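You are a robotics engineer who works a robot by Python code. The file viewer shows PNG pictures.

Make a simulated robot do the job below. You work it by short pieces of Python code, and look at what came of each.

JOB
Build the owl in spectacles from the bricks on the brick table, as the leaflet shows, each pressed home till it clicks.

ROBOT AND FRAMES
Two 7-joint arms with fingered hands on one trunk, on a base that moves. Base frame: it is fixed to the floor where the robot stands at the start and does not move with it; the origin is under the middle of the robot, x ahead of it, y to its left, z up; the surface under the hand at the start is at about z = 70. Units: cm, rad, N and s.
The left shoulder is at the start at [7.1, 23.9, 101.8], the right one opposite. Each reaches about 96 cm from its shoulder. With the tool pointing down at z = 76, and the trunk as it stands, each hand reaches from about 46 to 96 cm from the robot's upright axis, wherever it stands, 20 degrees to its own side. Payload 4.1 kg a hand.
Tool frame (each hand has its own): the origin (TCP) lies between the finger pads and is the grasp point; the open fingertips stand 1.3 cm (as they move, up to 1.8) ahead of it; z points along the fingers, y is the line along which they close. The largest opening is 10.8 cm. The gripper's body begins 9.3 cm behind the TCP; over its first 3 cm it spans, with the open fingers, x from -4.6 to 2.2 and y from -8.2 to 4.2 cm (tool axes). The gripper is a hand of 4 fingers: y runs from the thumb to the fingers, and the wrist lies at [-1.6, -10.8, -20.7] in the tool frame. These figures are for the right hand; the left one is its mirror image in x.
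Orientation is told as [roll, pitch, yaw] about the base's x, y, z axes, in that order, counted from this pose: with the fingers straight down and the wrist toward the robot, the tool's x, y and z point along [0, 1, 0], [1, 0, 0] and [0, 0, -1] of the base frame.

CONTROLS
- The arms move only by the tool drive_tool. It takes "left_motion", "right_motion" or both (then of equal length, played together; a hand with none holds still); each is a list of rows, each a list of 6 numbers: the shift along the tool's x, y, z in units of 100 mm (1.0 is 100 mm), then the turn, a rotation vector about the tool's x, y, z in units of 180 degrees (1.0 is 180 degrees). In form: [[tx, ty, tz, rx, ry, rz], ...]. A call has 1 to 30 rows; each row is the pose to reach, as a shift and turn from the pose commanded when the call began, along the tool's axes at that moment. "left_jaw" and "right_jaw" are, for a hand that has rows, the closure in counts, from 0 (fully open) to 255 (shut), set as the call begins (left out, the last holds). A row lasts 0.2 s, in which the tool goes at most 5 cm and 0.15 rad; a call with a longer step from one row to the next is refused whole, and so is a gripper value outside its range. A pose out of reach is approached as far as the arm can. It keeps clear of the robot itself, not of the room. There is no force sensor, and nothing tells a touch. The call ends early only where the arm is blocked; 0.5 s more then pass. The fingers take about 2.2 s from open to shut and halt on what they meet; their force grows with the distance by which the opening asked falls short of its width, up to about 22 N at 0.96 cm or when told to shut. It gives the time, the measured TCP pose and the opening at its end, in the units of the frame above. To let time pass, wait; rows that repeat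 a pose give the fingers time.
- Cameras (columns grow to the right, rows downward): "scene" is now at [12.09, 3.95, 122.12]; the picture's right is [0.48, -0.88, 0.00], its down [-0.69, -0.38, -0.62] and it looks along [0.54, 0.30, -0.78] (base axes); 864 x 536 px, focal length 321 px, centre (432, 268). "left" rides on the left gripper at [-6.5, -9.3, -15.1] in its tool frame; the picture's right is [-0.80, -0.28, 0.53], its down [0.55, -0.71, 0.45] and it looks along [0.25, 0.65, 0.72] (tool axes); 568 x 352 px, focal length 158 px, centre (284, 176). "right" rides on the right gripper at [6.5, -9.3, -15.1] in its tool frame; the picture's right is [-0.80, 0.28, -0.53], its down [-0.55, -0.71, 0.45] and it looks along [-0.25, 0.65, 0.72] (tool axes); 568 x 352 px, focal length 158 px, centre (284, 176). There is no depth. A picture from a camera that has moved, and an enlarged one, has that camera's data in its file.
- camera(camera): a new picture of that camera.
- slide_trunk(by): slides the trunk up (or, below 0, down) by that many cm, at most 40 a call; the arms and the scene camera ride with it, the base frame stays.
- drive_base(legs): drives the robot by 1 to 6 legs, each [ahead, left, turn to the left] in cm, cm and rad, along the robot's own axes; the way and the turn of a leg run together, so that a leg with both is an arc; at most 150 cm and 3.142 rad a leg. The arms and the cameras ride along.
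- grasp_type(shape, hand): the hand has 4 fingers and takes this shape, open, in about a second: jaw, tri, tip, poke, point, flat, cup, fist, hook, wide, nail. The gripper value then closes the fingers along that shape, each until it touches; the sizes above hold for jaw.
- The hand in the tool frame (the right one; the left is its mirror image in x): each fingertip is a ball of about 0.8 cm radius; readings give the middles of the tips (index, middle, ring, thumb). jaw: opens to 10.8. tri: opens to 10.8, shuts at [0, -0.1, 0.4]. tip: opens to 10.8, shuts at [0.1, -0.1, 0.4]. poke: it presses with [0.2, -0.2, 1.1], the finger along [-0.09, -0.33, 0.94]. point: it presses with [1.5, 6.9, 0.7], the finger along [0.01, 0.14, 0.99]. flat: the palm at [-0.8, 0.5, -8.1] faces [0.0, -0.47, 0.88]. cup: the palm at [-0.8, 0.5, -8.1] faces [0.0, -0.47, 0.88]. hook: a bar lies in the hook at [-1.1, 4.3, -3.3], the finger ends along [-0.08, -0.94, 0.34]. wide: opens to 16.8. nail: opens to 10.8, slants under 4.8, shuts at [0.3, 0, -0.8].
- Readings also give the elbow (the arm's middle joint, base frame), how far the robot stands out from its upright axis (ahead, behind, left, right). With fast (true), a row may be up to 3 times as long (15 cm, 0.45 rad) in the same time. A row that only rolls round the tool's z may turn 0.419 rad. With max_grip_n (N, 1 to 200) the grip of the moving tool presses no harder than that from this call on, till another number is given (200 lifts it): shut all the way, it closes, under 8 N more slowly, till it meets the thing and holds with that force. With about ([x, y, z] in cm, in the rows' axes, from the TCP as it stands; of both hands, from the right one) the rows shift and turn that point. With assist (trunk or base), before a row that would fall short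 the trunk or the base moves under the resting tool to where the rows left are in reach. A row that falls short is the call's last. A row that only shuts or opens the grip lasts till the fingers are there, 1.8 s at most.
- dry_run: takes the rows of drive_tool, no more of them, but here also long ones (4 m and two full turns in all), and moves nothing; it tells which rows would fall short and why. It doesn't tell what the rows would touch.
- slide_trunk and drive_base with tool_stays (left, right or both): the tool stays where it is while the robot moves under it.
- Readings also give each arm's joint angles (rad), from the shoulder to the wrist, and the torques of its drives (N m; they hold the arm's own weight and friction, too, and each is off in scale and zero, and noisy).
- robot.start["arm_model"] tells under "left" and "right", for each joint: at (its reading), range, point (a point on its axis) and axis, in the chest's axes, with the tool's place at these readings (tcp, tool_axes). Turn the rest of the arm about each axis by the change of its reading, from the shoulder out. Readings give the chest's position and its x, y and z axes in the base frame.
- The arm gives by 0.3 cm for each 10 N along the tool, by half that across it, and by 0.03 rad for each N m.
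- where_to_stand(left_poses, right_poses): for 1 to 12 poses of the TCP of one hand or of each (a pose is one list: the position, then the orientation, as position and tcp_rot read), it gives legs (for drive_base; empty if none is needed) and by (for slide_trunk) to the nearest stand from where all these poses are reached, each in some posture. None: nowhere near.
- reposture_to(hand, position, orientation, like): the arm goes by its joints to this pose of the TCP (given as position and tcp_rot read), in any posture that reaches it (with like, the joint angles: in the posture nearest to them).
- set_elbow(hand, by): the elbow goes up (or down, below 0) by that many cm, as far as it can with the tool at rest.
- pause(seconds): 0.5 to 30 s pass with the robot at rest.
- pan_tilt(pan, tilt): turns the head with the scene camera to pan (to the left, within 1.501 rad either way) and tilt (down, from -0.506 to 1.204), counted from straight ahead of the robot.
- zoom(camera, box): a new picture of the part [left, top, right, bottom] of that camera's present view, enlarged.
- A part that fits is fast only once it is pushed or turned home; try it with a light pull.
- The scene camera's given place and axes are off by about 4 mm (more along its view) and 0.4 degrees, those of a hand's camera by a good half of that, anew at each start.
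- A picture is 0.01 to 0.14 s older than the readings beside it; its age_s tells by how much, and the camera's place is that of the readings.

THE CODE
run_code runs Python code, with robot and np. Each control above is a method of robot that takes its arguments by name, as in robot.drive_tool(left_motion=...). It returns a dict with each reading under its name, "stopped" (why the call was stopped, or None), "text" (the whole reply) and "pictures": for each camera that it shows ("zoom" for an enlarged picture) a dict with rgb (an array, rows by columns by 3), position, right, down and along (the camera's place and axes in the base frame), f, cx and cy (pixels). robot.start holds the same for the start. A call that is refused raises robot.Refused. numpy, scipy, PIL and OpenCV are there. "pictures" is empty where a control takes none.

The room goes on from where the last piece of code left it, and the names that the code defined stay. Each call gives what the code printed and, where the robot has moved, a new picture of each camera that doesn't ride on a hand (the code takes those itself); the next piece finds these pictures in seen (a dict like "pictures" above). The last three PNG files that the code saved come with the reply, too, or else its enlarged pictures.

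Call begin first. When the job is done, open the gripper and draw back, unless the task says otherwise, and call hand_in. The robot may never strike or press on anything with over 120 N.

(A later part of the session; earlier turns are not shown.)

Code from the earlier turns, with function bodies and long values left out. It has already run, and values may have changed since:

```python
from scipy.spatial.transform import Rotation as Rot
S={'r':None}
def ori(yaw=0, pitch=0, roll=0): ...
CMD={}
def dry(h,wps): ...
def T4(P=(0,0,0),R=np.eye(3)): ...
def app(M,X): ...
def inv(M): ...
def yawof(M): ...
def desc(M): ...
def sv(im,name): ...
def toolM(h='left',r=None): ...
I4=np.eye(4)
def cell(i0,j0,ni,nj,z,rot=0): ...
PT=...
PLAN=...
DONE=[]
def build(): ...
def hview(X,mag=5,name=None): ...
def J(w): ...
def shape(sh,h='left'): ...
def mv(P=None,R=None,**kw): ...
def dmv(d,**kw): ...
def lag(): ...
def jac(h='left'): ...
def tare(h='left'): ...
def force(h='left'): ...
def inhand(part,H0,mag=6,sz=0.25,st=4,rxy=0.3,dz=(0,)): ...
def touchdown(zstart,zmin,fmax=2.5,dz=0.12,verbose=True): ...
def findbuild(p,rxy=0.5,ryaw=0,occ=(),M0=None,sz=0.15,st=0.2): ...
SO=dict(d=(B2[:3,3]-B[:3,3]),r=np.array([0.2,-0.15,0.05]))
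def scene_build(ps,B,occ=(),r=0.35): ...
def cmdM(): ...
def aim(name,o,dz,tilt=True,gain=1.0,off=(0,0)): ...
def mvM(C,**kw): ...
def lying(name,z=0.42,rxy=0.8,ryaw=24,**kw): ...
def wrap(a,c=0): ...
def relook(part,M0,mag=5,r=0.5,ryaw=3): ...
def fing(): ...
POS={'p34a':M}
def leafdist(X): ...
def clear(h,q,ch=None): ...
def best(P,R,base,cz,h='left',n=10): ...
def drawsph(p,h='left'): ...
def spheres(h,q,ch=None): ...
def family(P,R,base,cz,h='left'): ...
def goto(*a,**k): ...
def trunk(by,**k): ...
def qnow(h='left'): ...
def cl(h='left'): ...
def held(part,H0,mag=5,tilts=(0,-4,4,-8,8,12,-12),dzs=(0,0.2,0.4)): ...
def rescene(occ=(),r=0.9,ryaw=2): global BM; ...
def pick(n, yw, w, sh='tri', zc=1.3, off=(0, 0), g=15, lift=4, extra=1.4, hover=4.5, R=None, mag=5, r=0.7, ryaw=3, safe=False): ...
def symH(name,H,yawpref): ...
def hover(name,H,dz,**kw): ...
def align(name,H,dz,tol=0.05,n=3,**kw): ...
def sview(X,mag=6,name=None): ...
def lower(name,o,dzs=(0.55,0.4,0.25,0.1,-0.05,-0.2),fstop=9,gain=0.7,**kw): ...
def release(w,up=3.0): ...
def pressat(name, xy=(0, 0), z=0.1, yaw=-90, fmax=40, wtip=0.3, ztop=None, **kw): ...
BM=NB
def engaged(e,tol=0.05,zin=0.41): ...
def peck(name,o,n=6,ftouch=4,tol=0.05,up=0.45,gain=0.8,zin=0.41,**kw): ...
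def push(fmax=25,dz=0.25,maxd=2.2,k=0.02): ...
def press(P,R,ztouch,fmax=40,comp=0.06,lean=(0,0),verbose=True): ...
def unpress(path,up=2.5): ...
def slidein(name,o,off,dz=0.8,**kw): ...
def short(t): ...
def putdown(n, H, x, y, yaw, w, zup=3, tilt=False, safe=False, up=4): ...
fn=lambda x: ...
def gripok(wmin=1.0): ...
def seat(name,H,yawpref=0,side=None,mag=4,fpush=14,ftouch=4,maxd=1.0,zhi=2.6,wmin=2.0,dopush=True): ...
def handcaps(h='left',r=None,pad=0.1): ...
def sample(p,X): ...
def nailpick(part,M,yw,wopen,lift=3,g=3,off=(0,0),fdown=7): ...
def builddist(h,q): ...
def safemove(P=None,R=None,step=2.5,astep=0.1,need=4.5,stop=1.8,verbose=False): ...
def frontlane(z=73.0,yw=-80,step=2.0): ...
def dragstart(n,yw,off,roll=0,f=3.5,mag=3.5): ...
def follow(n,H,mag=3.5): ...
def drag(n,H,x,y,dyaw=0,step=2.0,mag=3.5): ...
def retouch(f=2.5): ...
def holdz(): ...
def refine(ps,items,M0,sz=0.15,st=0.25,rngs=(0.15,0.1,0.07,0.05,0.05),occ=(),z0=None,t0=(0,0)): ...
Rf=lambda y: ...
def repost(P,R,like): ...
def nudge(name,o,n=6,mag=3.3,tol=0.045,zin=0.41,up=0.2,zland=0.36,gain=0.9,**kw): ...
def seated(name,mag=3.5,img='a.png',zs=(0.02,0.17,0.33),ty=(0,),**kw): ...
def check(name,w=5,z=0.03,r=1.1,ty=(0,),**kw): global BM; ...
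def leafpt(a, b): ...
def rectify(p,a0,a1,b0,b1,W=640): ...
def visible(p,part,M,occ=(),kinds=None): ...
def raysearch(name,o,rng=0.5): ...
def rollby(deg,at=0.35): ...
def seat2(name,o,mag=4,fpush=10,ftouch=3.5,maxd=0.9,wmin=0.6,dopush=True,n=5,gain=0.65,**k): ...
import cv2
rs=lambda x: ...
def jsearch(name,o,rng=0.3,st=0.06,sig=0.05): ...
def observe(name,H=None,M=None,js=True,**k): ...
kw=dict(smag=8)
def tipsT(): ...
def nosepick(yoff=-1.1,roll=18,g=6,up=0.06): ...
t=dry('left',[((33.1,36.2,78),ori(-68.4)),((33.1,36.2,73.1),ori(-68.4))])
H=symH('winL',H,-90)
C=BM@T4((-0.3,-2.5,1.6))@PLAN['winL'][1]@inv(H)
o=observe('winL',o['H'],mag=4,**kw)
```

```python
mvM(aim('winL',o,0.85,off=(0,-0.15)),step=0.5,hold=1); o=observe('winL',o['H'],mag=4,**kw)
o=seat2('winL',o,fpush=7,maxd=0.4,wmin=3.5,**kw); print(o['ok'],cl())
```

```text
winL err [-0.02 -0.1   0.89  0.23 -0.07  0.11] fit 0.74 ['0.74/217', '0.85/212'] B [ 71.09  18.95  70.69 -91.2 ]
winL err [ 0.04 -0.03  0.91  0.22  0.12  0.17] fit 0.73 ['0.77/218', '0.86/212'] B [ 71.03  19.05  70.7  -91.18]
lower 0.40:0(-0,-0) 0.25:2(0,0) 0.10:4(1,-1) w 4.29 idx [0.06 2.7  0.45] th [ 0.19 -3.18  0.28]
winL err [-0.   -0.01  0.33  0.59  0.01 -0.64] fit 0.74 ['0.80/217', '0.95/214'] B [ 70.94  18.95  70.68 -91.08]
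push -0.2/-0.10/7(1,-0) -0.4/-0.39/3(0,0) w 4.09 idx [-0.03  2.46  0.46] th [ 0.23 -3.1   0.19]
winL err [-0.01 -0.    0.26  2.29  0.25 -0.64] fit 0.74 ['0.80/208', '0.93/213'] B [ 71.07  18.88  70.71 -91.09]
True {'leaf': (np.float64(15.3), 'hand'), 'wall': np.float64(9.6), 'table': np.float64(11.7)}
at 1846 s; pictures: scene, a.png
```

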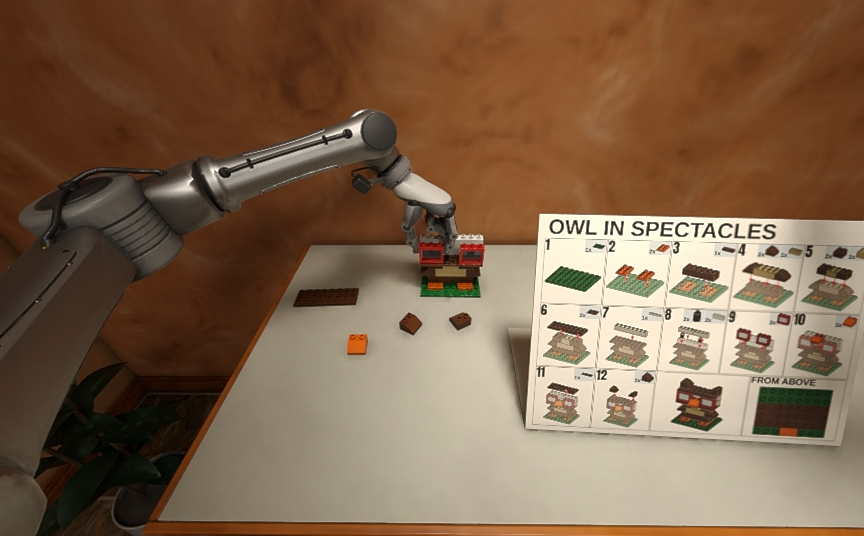

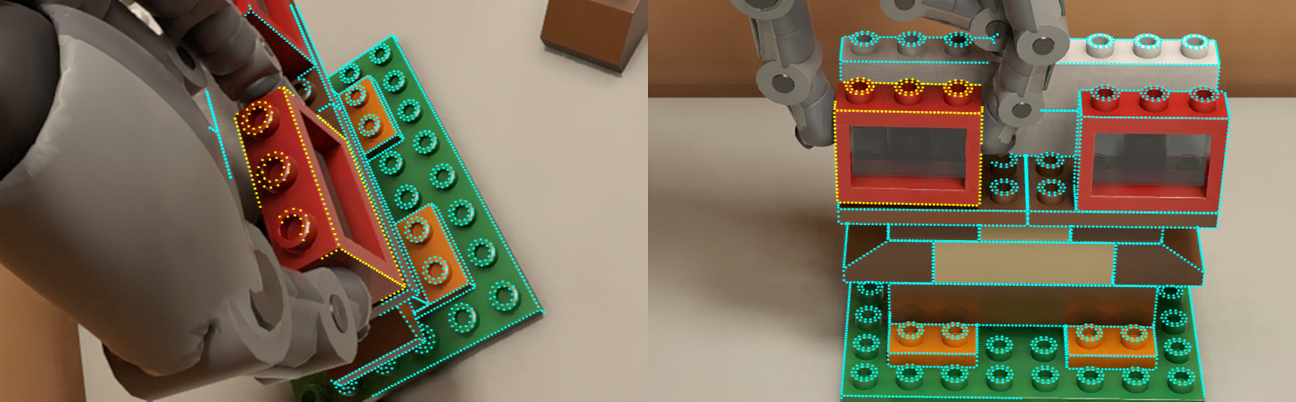

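```python
mv(jaw=255,max_grip_n=13,hold=3); dmv((0.08,0,0)); print(fing(),force().round(1))
push(15,dz=0.18,maxd=1.1)
o=observe('winL',M=T4((0,0,0.1))@PLAN['winL'][1],mag=4,sp=(0.25,2),**kw)
```

```text
w 3.82 idx [-0.12  2.31  0.43] th [ 0.15 -2.92  0.18] [-0.3 -0.1  3. ]
push -0.2/-0.00/5(0,-1) -0.4/-0.03/7(0,-0) -0.5/-0.23/8(0,-0) -0.7/-0.36/10(1,-1) -0.9/-0.39/12(-0,1) -1.1/-0.39/14(0,0) -1.3/-0.58/16(-0,1) w 3.70 idx [-0.11  2.36  0.45] th [ 0.26 -2.95  0.3 ]
winL err [-0.   -0.03  0.06 -0.18  0.08 -1.22] fit 0.75 ['0.80/208', '0.75/207'] B [ 71.05  18.96  70.69 -91.23]
at 1853 s; pictures: scene, a.png
```

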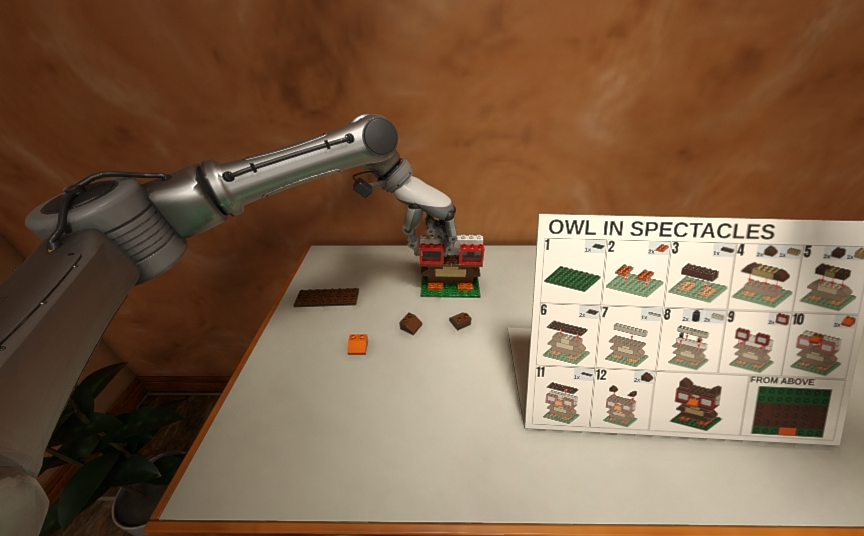

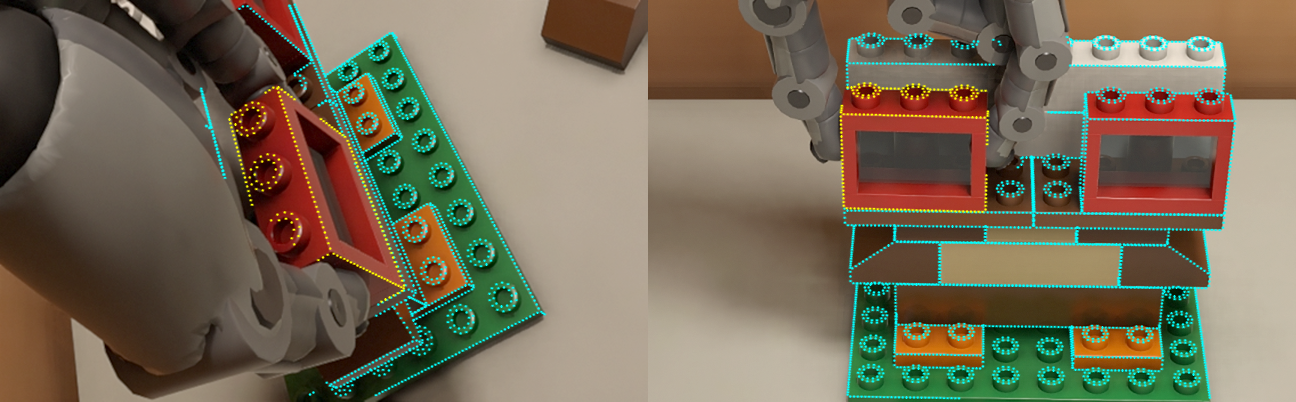

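```python
release(5.6,up=4.2)
o=observe('winL',M=o['Mr'],mag=4,sp=(0.2,3),**kw)
pressat('winL',(0,0),z=0.04,yaw=-90,fmax=25,wtip=1.5)
o=check('winL',mag=4,w=6.5,**kw)
```

```text
winL err [ 0.01  0.    0.04  0.53 -0.14 -1.19] fit 0.76 ['0.80/268', '0.92/232'] B [ 70.99  18.94  70.62 -91.25]
press -0.3/0.10/9(1,-0) -0.9/0.07/23(0,1) -1.1/0.06/26(-3,-2)
winL err [-0.01 -0.01  0.03  0.63 -0.07 -1.16] fit 0.72 ['0.78/288', '0.72/232'] B [ 70.97  18.93  70.63 -91.15]
at 1868 s; pictures: scene, a.png
```

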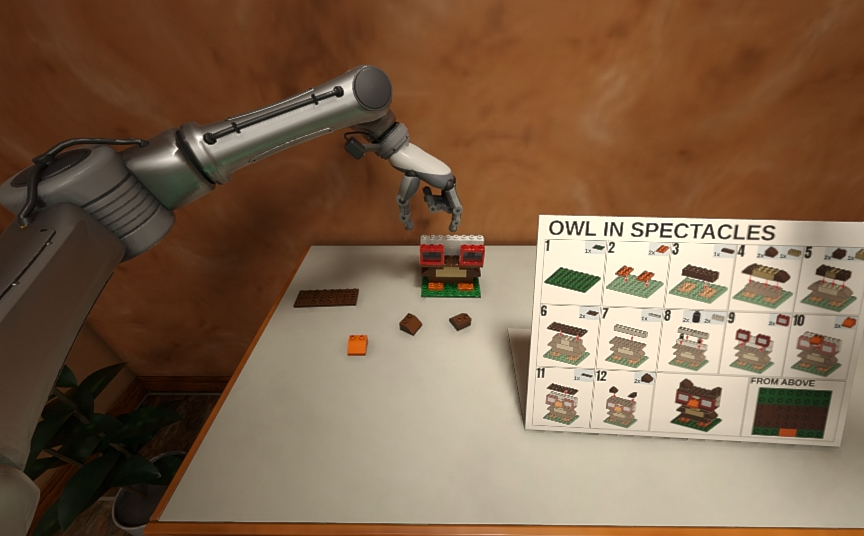

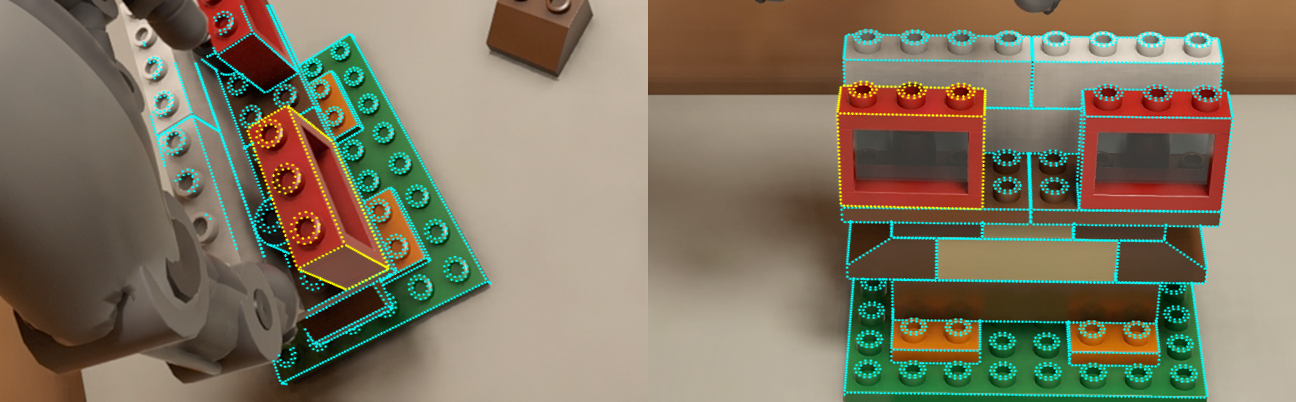

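```python
X=app(BM,(0,-3.2,7.6))
a=sview(X+SO['d'],14)
b=hview(app(BM,(-3.5,-3.0,7.4)),6)
sv(a['rgb'],'a.png'); sv(cv2.resize(np.asarray(b['rgb']),None,fx=1.8,fy=1.8,interpolation=cv2.INTER_CUBIC),'b.png')
```

```text
at 1868 s; pictures: a.png, b.png
```

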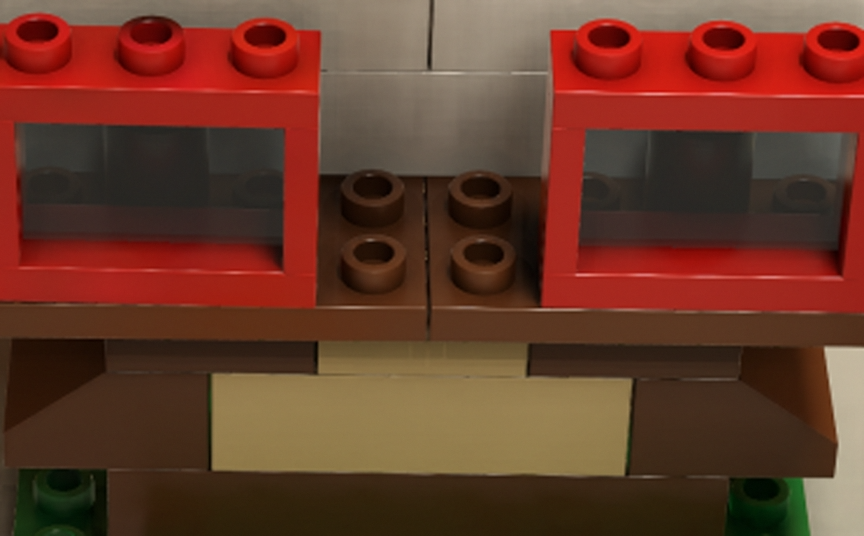

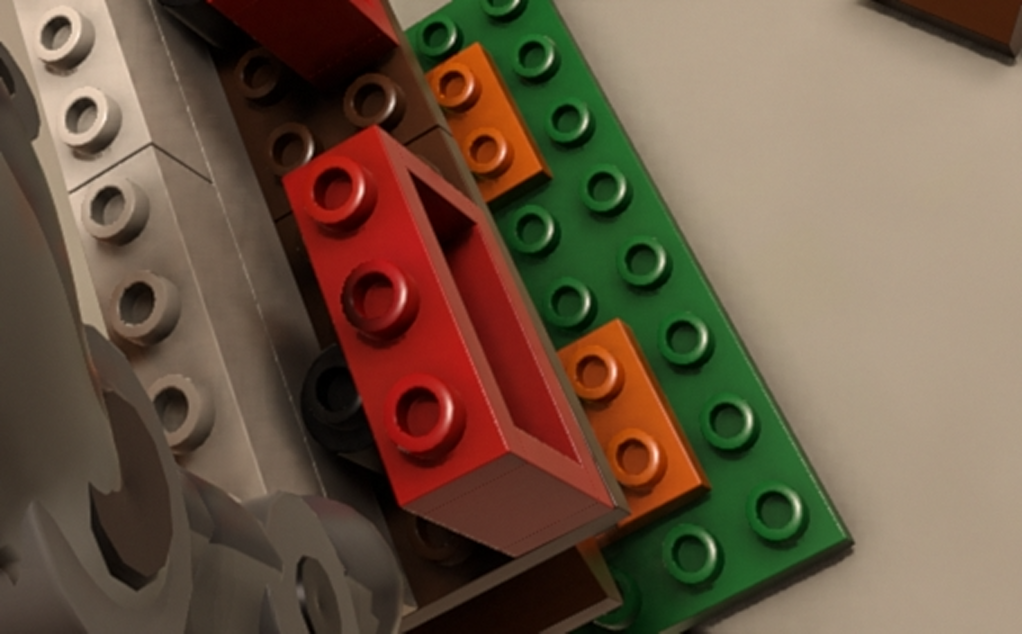

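```python
DONE.append('winL')
REAL=dict(build=build,BM=BM.copy(),SO=dict(d=SO['d'].copy(),r=SO['r'].copy()))
safemove((60,32,88),ori(-90),need=3); safemove((54,36,80),ori(-90),need=3)
H=pick('beak',-89.4,3.18,sh='tip',zc=1.15,off=(0,0.2),g=6,lift=2,extra=1.6,mag=5,r=0.9)
build=lambda:[(PT['p38'],I4)]
BM=POS['p38'].copy(); PLAN['test']=('sl',T4((0,-2.4,0.62)))
C=BM@T4((0,-1.0,1.6))@PLAN['test'][1]@inv(H); mvM(C,step=1.5,hold=1); gripok(2.3); print(cl(),qnow().round(2))
rescene(occ=[(PT['sl'],toolM()@H)])
o=observe('test',H,mag=4,**kw)
```

```text
safemove ok: least leaflet 15.5 wall 11.0 q [ 1.48  1.05 -1.    1.9   2.04 -1.19 -0.4 ]
safemove ok: least leaflet 19.2 wall 19.6 q [ 1.29  1.21 -1.03  2.17  1.93 -1.03 -0.39]
found pos [52.82  36.062 69.967] rpy [ -0.01   0.02 -89.28] 0.89 {'leaf': (np.float64(21.8), 'hand'), 'wall': np.float64(25.1), 'table': np.float64(6.9)}
shut w 2.84 idx [-0.02  1.9   0.42] th [ 0.14 -2.31  0.28] [0.3 0.  0.6]
H pos [-0.085 -0.019  1.492] rpy [179.84  -0.86  90.76] 0.89
lifted w 2.57 idx [-0.02  1.9   0.42] th [ 0.14 -2.31  0.28] H pos [-0.197 -0.169  1.717] rpy [178.08  -2.47  90.88] 0.83
{'leaf': (np.float64(32.2), 'hand'), 'wall': np.float64(18.2), 'table': np.float64(4.9)} [ 1.14  1.22 -1.02  1.87  1.99 -1.04 -0.74]
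build [ 65.9   45.06  69.99  -0.    -0.02 -87.23] 0.67 scene off [ 0.2  -0.09  0.32] 0.76
test err [ 0.05 -1.23  1.24 -1.16 -0.97 -0.84] fit 0.79 ['0.90/137', '0.91/159'] B [ 65.93  45.01  69.96 -87.04]
at 1884 s; pictures: scene, a.png
```

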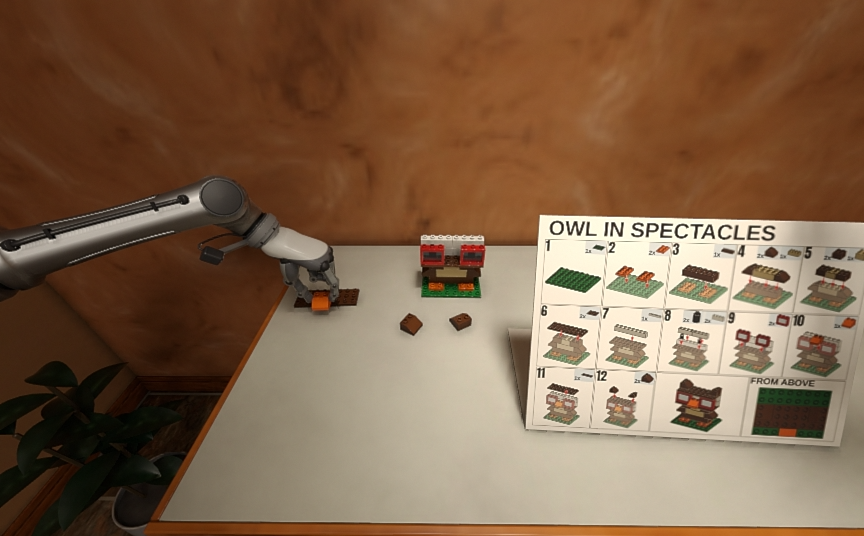

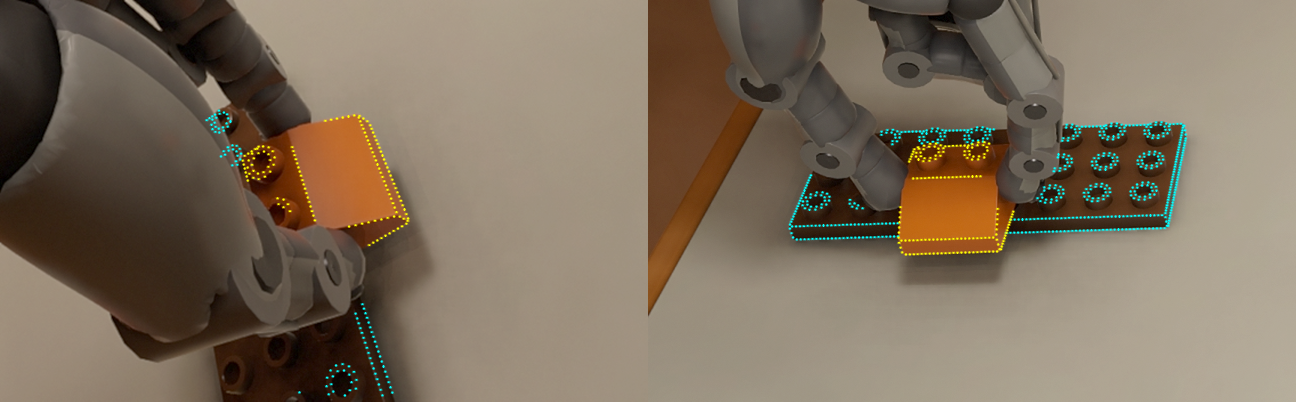

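```python
mvM(aim('test',o,1.0,off=(0,0.3)),step=0.6,hold=1); o=observe('test',o['H'],mag=4,**kw)
mvM(aim('test',o,0.6,off=(0,0.3),gain=0.7),step=0.3,hold=1); o=observe('test',o['H'],mag=4,**kw); tare()
mvM(aim('test',o,0.4,off=(0,0.3),gain=0.6,tilt=False),step=0.2,hold=1); print(force().round(1)); o=observe('test',o['H'],mag=4,**kw)
mv(jaw=J(4.2),hold=4)
o=observe('test',M=o['Mr'],mag=4,sp=(0.2,5),**kw)
```

```text
test err [ 0.07  0.42  1.01 -0.37 -0.68 -0.41] fit 0.75 ['0.85/137', '0.94/160'] B [ 65.93  45.06  70.01 -87.  ]
test err [ 0.02  0.32  0.61  0.19 -0.16  0.18] fit 0.78 ['0.86/137', '0.91/165'] B [ 66.    45.    70.03 -87.04]
[ 0.5  0.1 -0.3]
test err [ 0.06  0.41  0.48  0.61 -0.19  0.15] fit 0.76 ['0.84/139', '0.91/166'] B [ 65.98  44.99  69.97 -86.99]
test err [ 0.06  0.43  0.48  0.05 -0.09  0.3 ] fit 0.79 ['0.85/178', '0.86/216'] B [ 65.97  44.98  69.99 -86.99]
at 1889 s; pictures: scene, a.png
```

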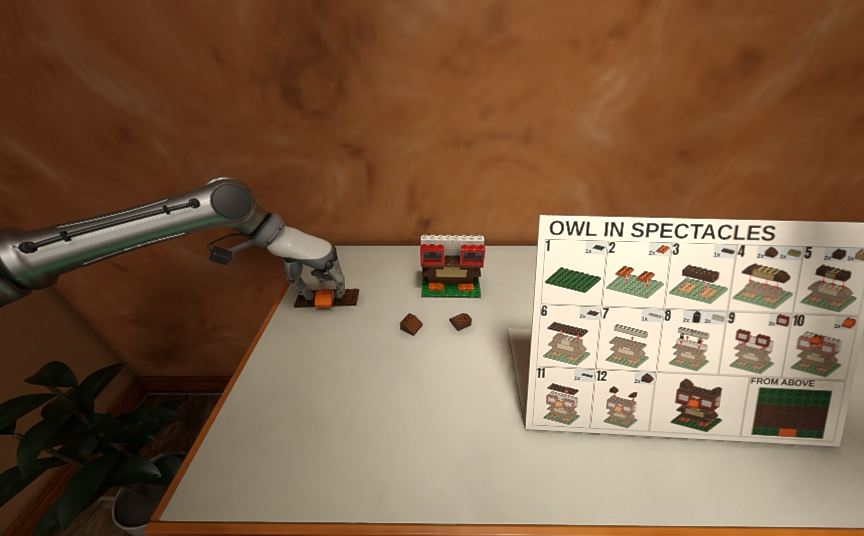

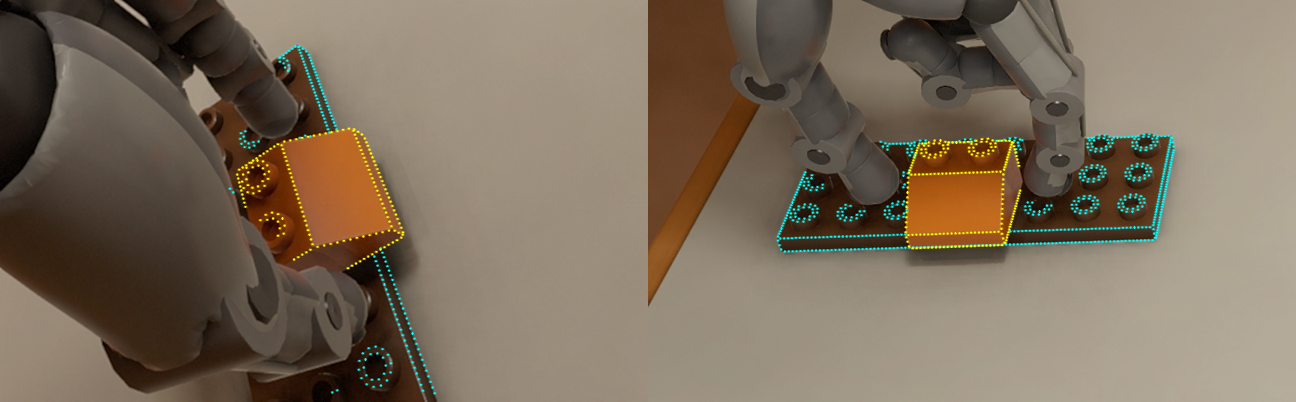

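```python
def retry(d):
    global o
    mv(jaw=255,hold=4,max_grip_n=4); o=observe('test',M=o['Mr'],mag=4,sp=(0.2,5),quiet=True,**kw)
    dmv((0,0,0.2))
    for k in range(4):
        o=observe('test',o['H'],mag=4,quiet=True,**kw)
        if abs(o['e'][1]-d)<0.04 and abs(o['e'][0])<0.05: break
        mvM(aim('test',o,0.6,off=(0,d),gain=0.7),step=0.3,hold=1)
    dmv((0,0,0.44-o['e'][2]),step=0.1,hold=1); o=observe('test',o['H'],mag=4,**kw)
    mv(jaw=J(4.2),hold=4); o=observe('test',M=o['Mr'],mag=4,sp=(0.2,5),**kw)
retry(0.25)
```

```text
(joint search moved [-0.06 -0.06  0.12] )
test err [-0.02  0.24  0.48 -1.17  0.85 -0.08] fit 0.78 ['0.85/136', '0.83/166'] B [ 65.85  45.01  69.99 -87.03]
test err [ 0.    0.28  0.47 -0.36 -0.36 -0.51] fit 0.81 ['0.87/177', '0.92/207'] B [ 65.85  44.99  70.   -87.01]
at 1897 s; pictures: scene, a.png
```

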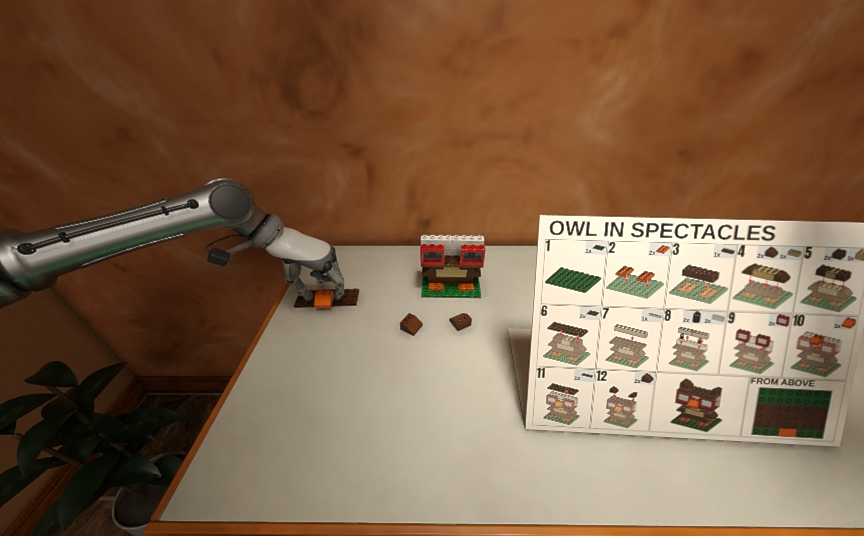

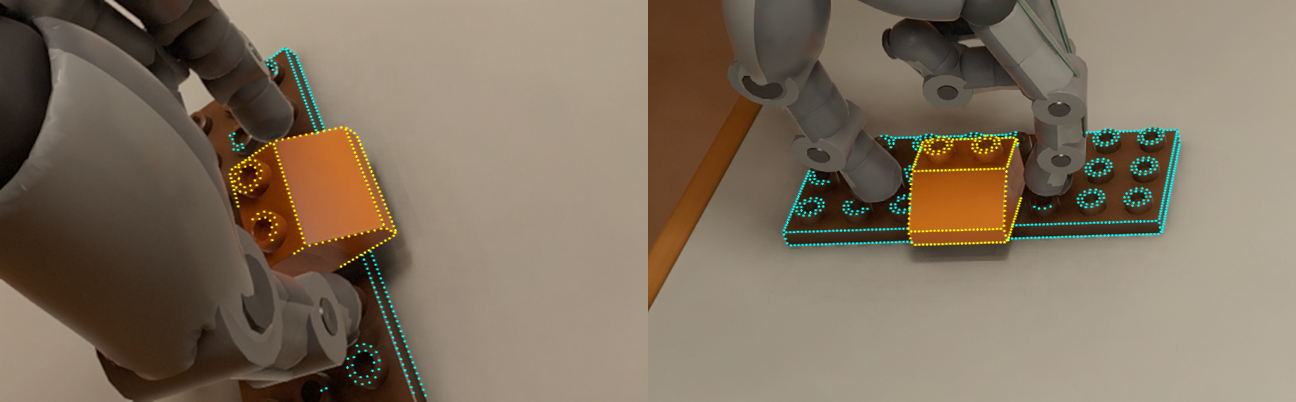

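```python
Mr=o['Mr'].copy()
dmv((0,0,5),step=1.5); shape('poke'); print(np.array(S['r']['left_fingertips']).round(2),S['r']['left_width'])
for pt in (-15,15):
    R=ori(0,pt,0); print(pt,(R@np.array([0.09,-0.33,0.94])).round(2))
fd=np.array([0.09,-0.33,0.94]); fd/=np.linalg.norm(fd)
def pokeR(yaw,frac=0.8):
    v=np.cross(fd,[0,0,1.]); ang=np.arcsin(np.linalg.norm(v))*frac
    return ori(yaw)@Rot.from_rotvec(v/np.linalg.norm(v)*ang).as_matrix()
R=pokeR(yawof(BM)); print((R@fd).round(2))
mv(CMD['left'][0],R,step=1,astep=0.08,hold=1); print(cl(),qnow().round(2))
o=observe('test',M=Mr,mag=3,smag=5)
```

```text
[[-0.22  0.58  0.53]
 [ 1.   -0.36 -4.64]
 [ 2.72 -0.77 -5.6 ]
 [-0.67  0.1  -4.21]] 0.01
-15 [-0.08  0.09 -0.99]
15 [-0.56  0.09 -0.82]
[ 0.01  0.07 -1.  ]
{'leaf': (np.float64(35.0), 'hand'), 'wall': np.float64(15.6), 'table': np.float64(8.8)} [ 1.13  1.19 -0.91  1.65  2.3  -1.15 -0.93]
test err [ 0.    0.29  0.48 -0.96  0.13 -0.3 ] fit 0.71 ['0.73/232', '0.91/223'] B [ 65.92  45.09  69.98 -87.06]
at 1902 s; pictures: scene, a.png
```

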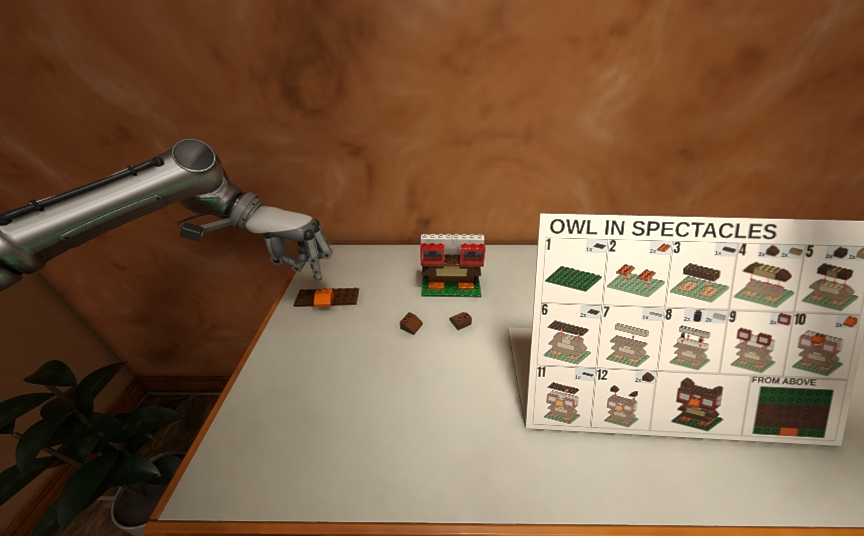

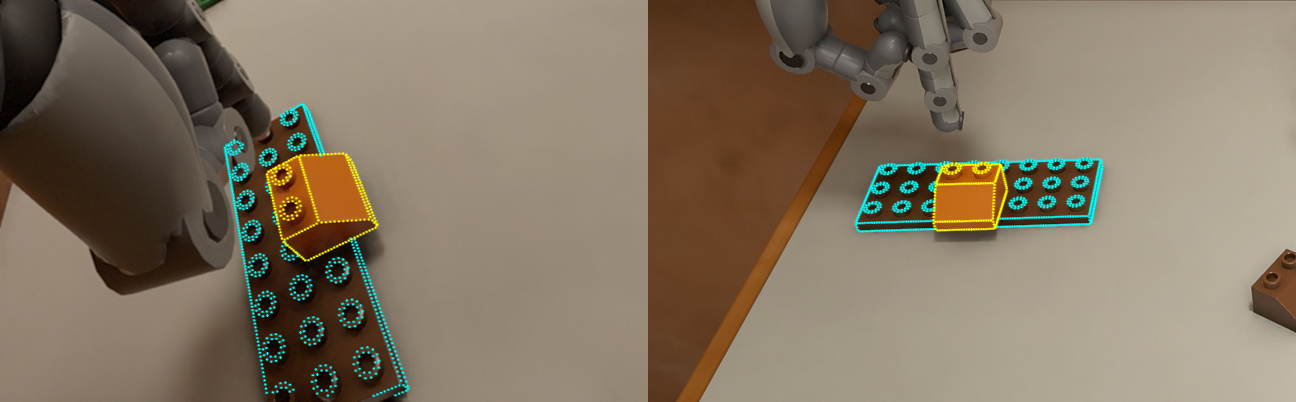

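```python
TIP=np.array([-0.22,0.58,0.53])
def pokeat(name,o,y=0.8,dz=1.0,R=None,x=0.0,**k):
    R=CMD['left'][1] if R is None else R
    X=app(o['Mw'],(x,y,1.9+0.42+0.72))+[0,0,dz]; mv(X-R@TIP,R,**k)
def tiprel(o): return app(inv(o['Mw'])@o['tool'],TIP)
pokeat('test',o,dz=0.8,step=1,hold=1); o=observe('test',M=o['Mr'],mag=4,**kw); print('tip',tiprel(o).round(2))
t=tiprel(o); dmv(o['Mw'][:3,:3]@(np.array([0,0.8,3.04+0.3])-t),step=0.3,hold=1); tare()
for k in range(10):
    dmv((0,0,-0.08)); F=force(); print(F.round(1))
    if F[2]>1.6: break
o=observe('test',M=o['Mr'],mag=4,sp=(0.2,8),**kw); print('tip',tiprel(o).round(2))
```

```text
test err [-0.    0.3   0.47 -0.59  0.25 -0.15] fit 0.76 ['0.88/187', '0.93/216'] B [ 65.97  45.04  70.01 -87.04]
tip [0.1  0.74 3.69]
[ 0.1 -0.8 -1. ]
[ 0.4 -0.6 -0.9]
[ 0.3 -0.7 -0.7]
[ 0.3 -0.4 -1.2]
[-0.3  0.   0.4]
[ 0.3 -0.2 -0.1]
[ 0.7 -0.1  1.1]
[ 1.1 -1.2  1.1]
[ 0.9 -0.3  3.4]
test err [ 0.02  0.31  0.51 -2.34 -1.85  1.78] fit 0.74 ['0.92/162', '0.93/188'] B [ 65.89  45.    69.98 -87.09]
tip [-0.04  0.75  2.8 ]
at 1908 s; pictures: scene, a.png
```

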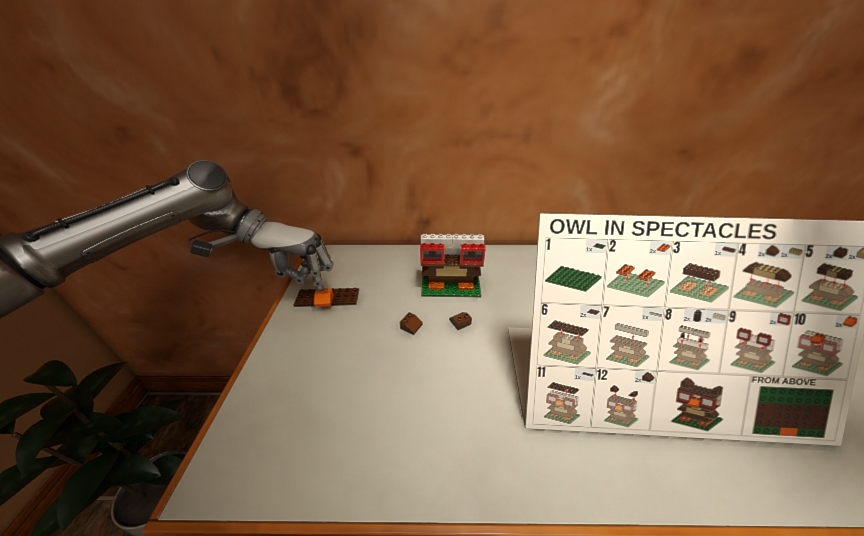

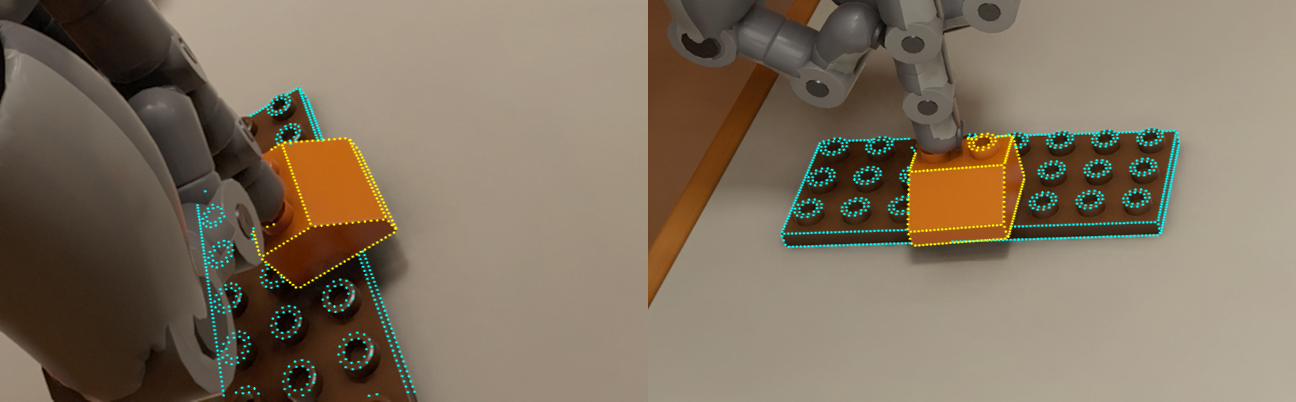

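```python
print(np.array(S['r']['left_fingertips']).round(2),S['r']['left_width'])
ps=sview(o['Mw'][:3,3]+SO['d']+[0,0,2],16); sv(ps['rgb'],'b.png')
```

```text
[[-0.24  0.13  0.23]
 [ 0.94 -0.41 -5.21]
 [ 2.67 -0.8  -5.89]
 [-0.55 -0.33 -4.36]] 0.01
at 1908 s; pictures: b.png
```

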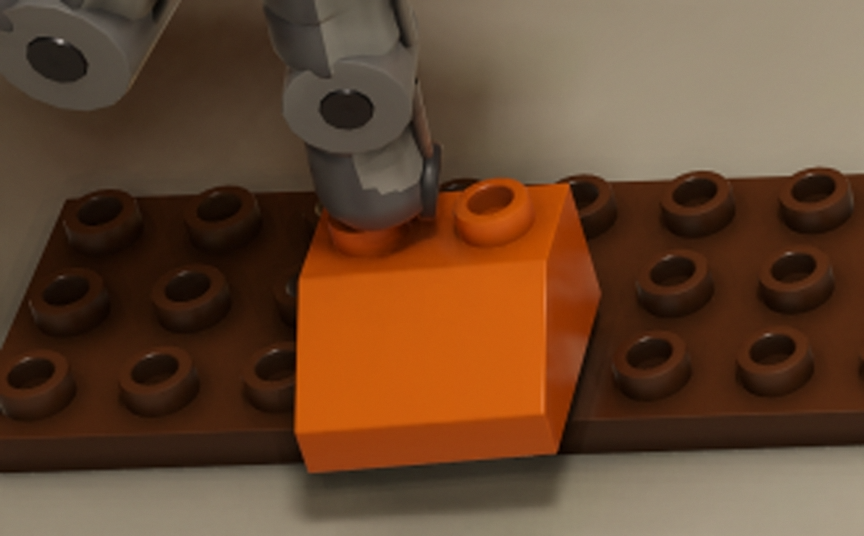

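```python
TIP=np.array([-0.24,0.12,0.27])
dmv((0,0,0.7),step=0.35); o=observe('test',M=o['Mr'],mag=4,sp=(0.2,8),**kw); t=tiprel(o); print(t.round(2))
def tiptouch(o,y=0.8,f=1.5):
    t=tiprel(o); dmv(o['Mw'][:3,:3]@(np.array([0,y,3.04+0.2])-t),step=0.3,hold=1); tare(); L=[]
    for k in range(10):
        dmv((0,0,-0.08)); F=force(); L.append(round(F[2],1))
        if F[2]>f: break
    print(L)
tiptouch(o,y=0.8); o=observe('test',M=o['Mr'],mag=4,sp=(0.2,8),**kw); print('tip',tiprel(o).round(2))
for k in range(3):
    dmv(BM[:3,:3]@np.array([0,-0.12,0])); F=force(); o=observe('test',M=o['Mr'],mag=4,sp=(0.2,8),**kw); print('   tip',tiprel(o).round(2),F.round(1))
    if o['e'][1]<0.05: break
```

```text
test err [ 0.03  0.31  0.48 -0.78  0.12  3.  ] fit 0.74 ['0.76/179', '0.94/209'] B [ 65.96  44.97  69.99 -87.06]
[-0.58  0.7   3.53]
[np.float64(0.9), np.float64(0.1), np.float64(3.5)]
test err [ 0.02  0.31  0.49 -0.92  1.12  2.86] fit 0.75 ['0.82/182', '0.93/203'] B [ 66.03  45.12  70.   -87.06]
tip [-0.08  0.95  3.09]
test err [0.03 0.31 0.47 0.89 0.01 2.84] fit 0.75 ['0.82/177', '0.95/196'] B [ 65.96  45.02  70.03 -87.07]
   tip [-0.09  0.96  3.09] [0.2 1.  4.7]
test err [0.03 0.31 0.47 0.96 0.05 2.88] fit 0.75 ['0.80/177', '0.93/196'] B [ 65.96  45.02  70.03 -87.09]
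   tip [-0.09  0.93  3.11] [ 1.4 -0.1  4.8]
test err [ 0.03  0.34  0.52 -1.34 -3.19  6.07] fit 0.73 ['0.72/160', '0.96/181'] B [ 65.96  45.14  69.98 -87.08]
   tip [0.07 0.57 2.93] [0.  0.7 1.7]
at 1913 s; pictures: scene, a.png
```

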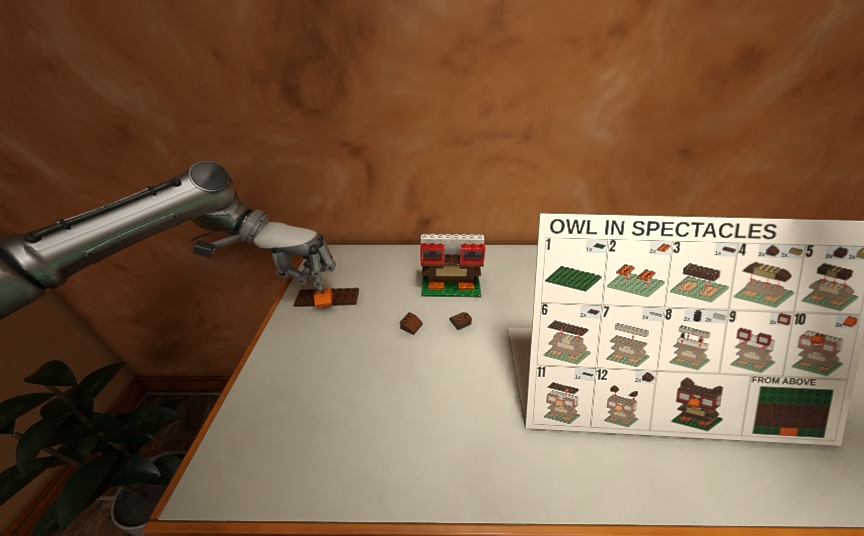

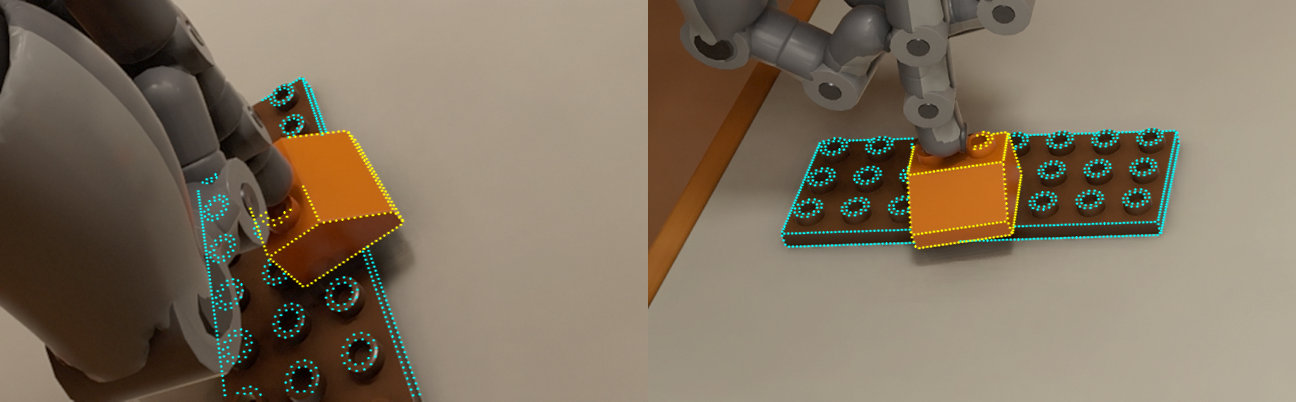

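```python
dmv((0,0,0.6),step=0.3); dmv((0,0,3.5),step=1.2); o=observe('test',M=o['Mr'],mag=4,sp=(0.2,8),**kw)
shape('tip')
def noseR(yaw,roll=18,d=(-0.17,4.2,0.13)):
    d=np.array(d)/np.linalg.norm(d); v=np.cross(d,[0,1,0]); return ori(yaw,0,roll)@Rot.from_rotvec(v/np.linalg.norm(v)*np.arcsin(np.linalg.norm(v))).as_matrix()
MID=np.array([0.02,-0.1,0.36])
def nosegrab(name,o,y=-0.9,z=0.55,g=6,roll=18,w=4.4):
    R=noseR(yawof(o['Mw']),roll); X=app(o['Mw'],(0,y,z))
    mv(X+[0,0,2.5]-R@MID,R,jaw=J(w),step=1.5,astep=0.1,hold=2,max_grip_n=g); mv(X+[0,0,0.6]-R@MID,step=1,hold=1)
    for k in range(3):
        o=observe(name,M=o['Mr'],mag=4,sp=(0.2,5),quiet=True,**kw); t=app(inv(o['Mw'])@o['tool'],MID); d=np.array([0,y,z])-t; print('  tips mid',t.round(2))
        if np.abs(d[1:]).max()<0.06 and abs(d[0])<0.15: break
        dmv(o['Mw'][:3,:3]@d*(1 if k==0 else 0.7),step=0.4,hold=1)
    mv(jaw=255,hold=4,max_grip_n=g); o=observe(name,M=o['Mr'],mag=4,sp=(0.2,5),**kw)
    print(fing(),'tips',app(inv(o['H']),np.array(S['r']['left_fingertips'])[[0,3]]).round(2)); return o
o=nosegrab('test',o)
```

```text
test err [ 0.06  0.44  0.47  0.45 -0.02 11.68] fit 0.81 ['0.93/204', '0.87/223'] B [ 65.97  44.94  70.05 -87.07]
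  tips mid [ 0.15 -0.9   1.09]
  tips mid [-0.02 -0.84  0.56]
  tips mid [ 0.07 -0.81  0.4 ]
  (joint search moved [0.12 0.06 0.  ] )
test err [ 0.27  0.36  0.49 -3.3  -0.17 16.34] fit 0.76 ['0.68/57', '0.80/118'] B [ 66.07  45.09  70.04 -87.1 ]
w 2.95 idx [-0.03  2.3   0.4 ] th [ 0.05 -2.05  0.32] tips [[ 2.06 -1.17  0.6 ]
 [-2.28 -0.9   0.55]]
at 1923 s; pictures: scene, a.png
```

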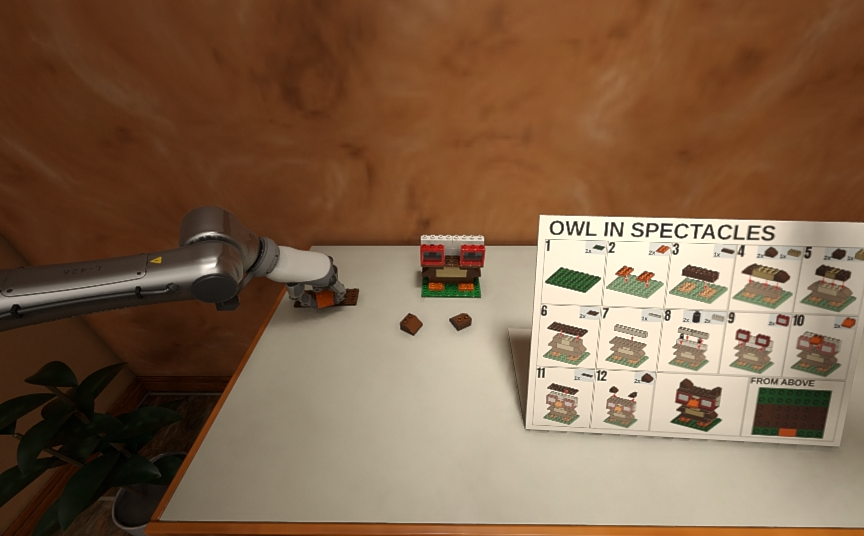

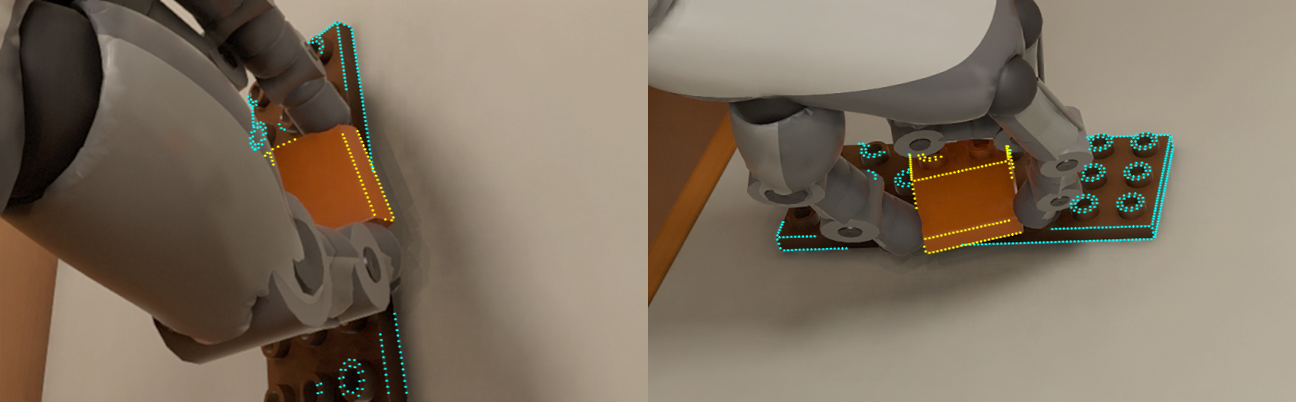

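```python
dmv((0,0,0.5),step=0.25); o=observe('test',o['H'],mag=4,sp=(0.2,5),**kw)
mvM(aim('test',o,0.8,off=(0,0.35)),step=0.4,astep=0.05,hold=1); mv(jaw=255,max_grip_n=14,hold=3); o=observe('test',o['H'],mag=4,sp=(0.2,5),**kw); print(fing())
mvM(aim('test',o,0.55,off=(0,0.35),gain=0.8),step=0.3,hold=1); o=observe('test',o['H'],mag=4,sp=(0.2,5),**kw); tare()
for k in range(6):
    dmv((0,0,-0.12)); F=force(); print(F.round(1),fing()); o=observe('test',M=o['Mr'],mag=4,sp=(0.2,8),**kw)
    if F[2]>8 or o['e'][3]>7: break
```

```text
test err [ 0.34  0.39  0.89 -3.28 -0.1  16.47] fit 0.76 ['0.71/59', '0.81/110'] B [ 65.99  45.15  70.02 -87.07]
test err [-0.01  0.33  0.82 -1.86 -1.8  -1.26] fit 0.8 ['0.92/55', '0.69/66'] B [ 66.    45.22  69.95 -86.92]
w 2.83 idx [-0.01  2.22  0.34] th [ 0.05 -2.05  0.32]
test err [-0.11  0.25  0.61  0.69  0.04 -0.51] fit 0.8 ['0.91/55', '0.72/51'] B [ 66.02  45.04  70.04 -86.99]
[-0.4  0.8  2.2] w 2.83 idx [-0.01  2.22  0.34] th [ 0.05 -2.05  0.32]
  (joint search moved [ 0.06  0.12 -0.12] )
test err [-0.12  0.42  0.44  0.69 -0.3  -0.7 ] fit 0.82 ['0.91/54', '0.84/45'] B [ 65.99  45.09  70.01 -87.08]
[-1.   0.1  4.2] w 2.84 idx [-0.01  2.22  0.34] th [ 0.05 -2.05  0.32]
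test err [-0.09  0.38  0.46  1.87 -0.01 -0.28] fit 0.84 ['0.89/53', '0.89/49'] B [ 66.02  45.1   70.02 -87.13]
[ 0.5 -0.9  3.8] w 2.89 idx [-0.01  2.22  0.34] th [ 0.05 -2.05  0.32]
test err [-0.1   0.36  0.47  2.64 -0.67 -0.82] fit 0.83 ['0.90/54', '0.84/48'] B [ 66.03  45.1   70.01 -87.1 ]
[ 0.8 -0.6  4.8] w 2.89 idx [-0.01  2.22  0.34] th [ 0.05 -2.05  0.32]
test err [-0.07  0.35  0.44  3.44 -0.74 -0.8 ] fit 0.83 ['0.89/54', '0.90/46'] B [ 65.97  45.13  69.99 -87.1 ]
[-0.8  0.6  6.2] w 2.85 idx [-0.01  2.22  0.34] th [ 0.05 -2.05  0.32]
test err [-0.05  0.31  0.44  5.61 -0.86 -0.75] fit 0.85 ['0.89/54', '0.98/47'] B [ 65.99  45.08  70.   -87.14]
[-0.4 -0.3  5.1] w 2.89 idx [-0.01  2.22  0.34] th [ 0.05 -2.05  0.32]
test err [-0.07  0.34  0.42 11.99 -0.8  -0.52] fit 0.84 ['0.84/55', '0.98/44'] B [ 65.93  45.    69.99 -87.08]
at 1933 s; pictures: scene, a.png
```

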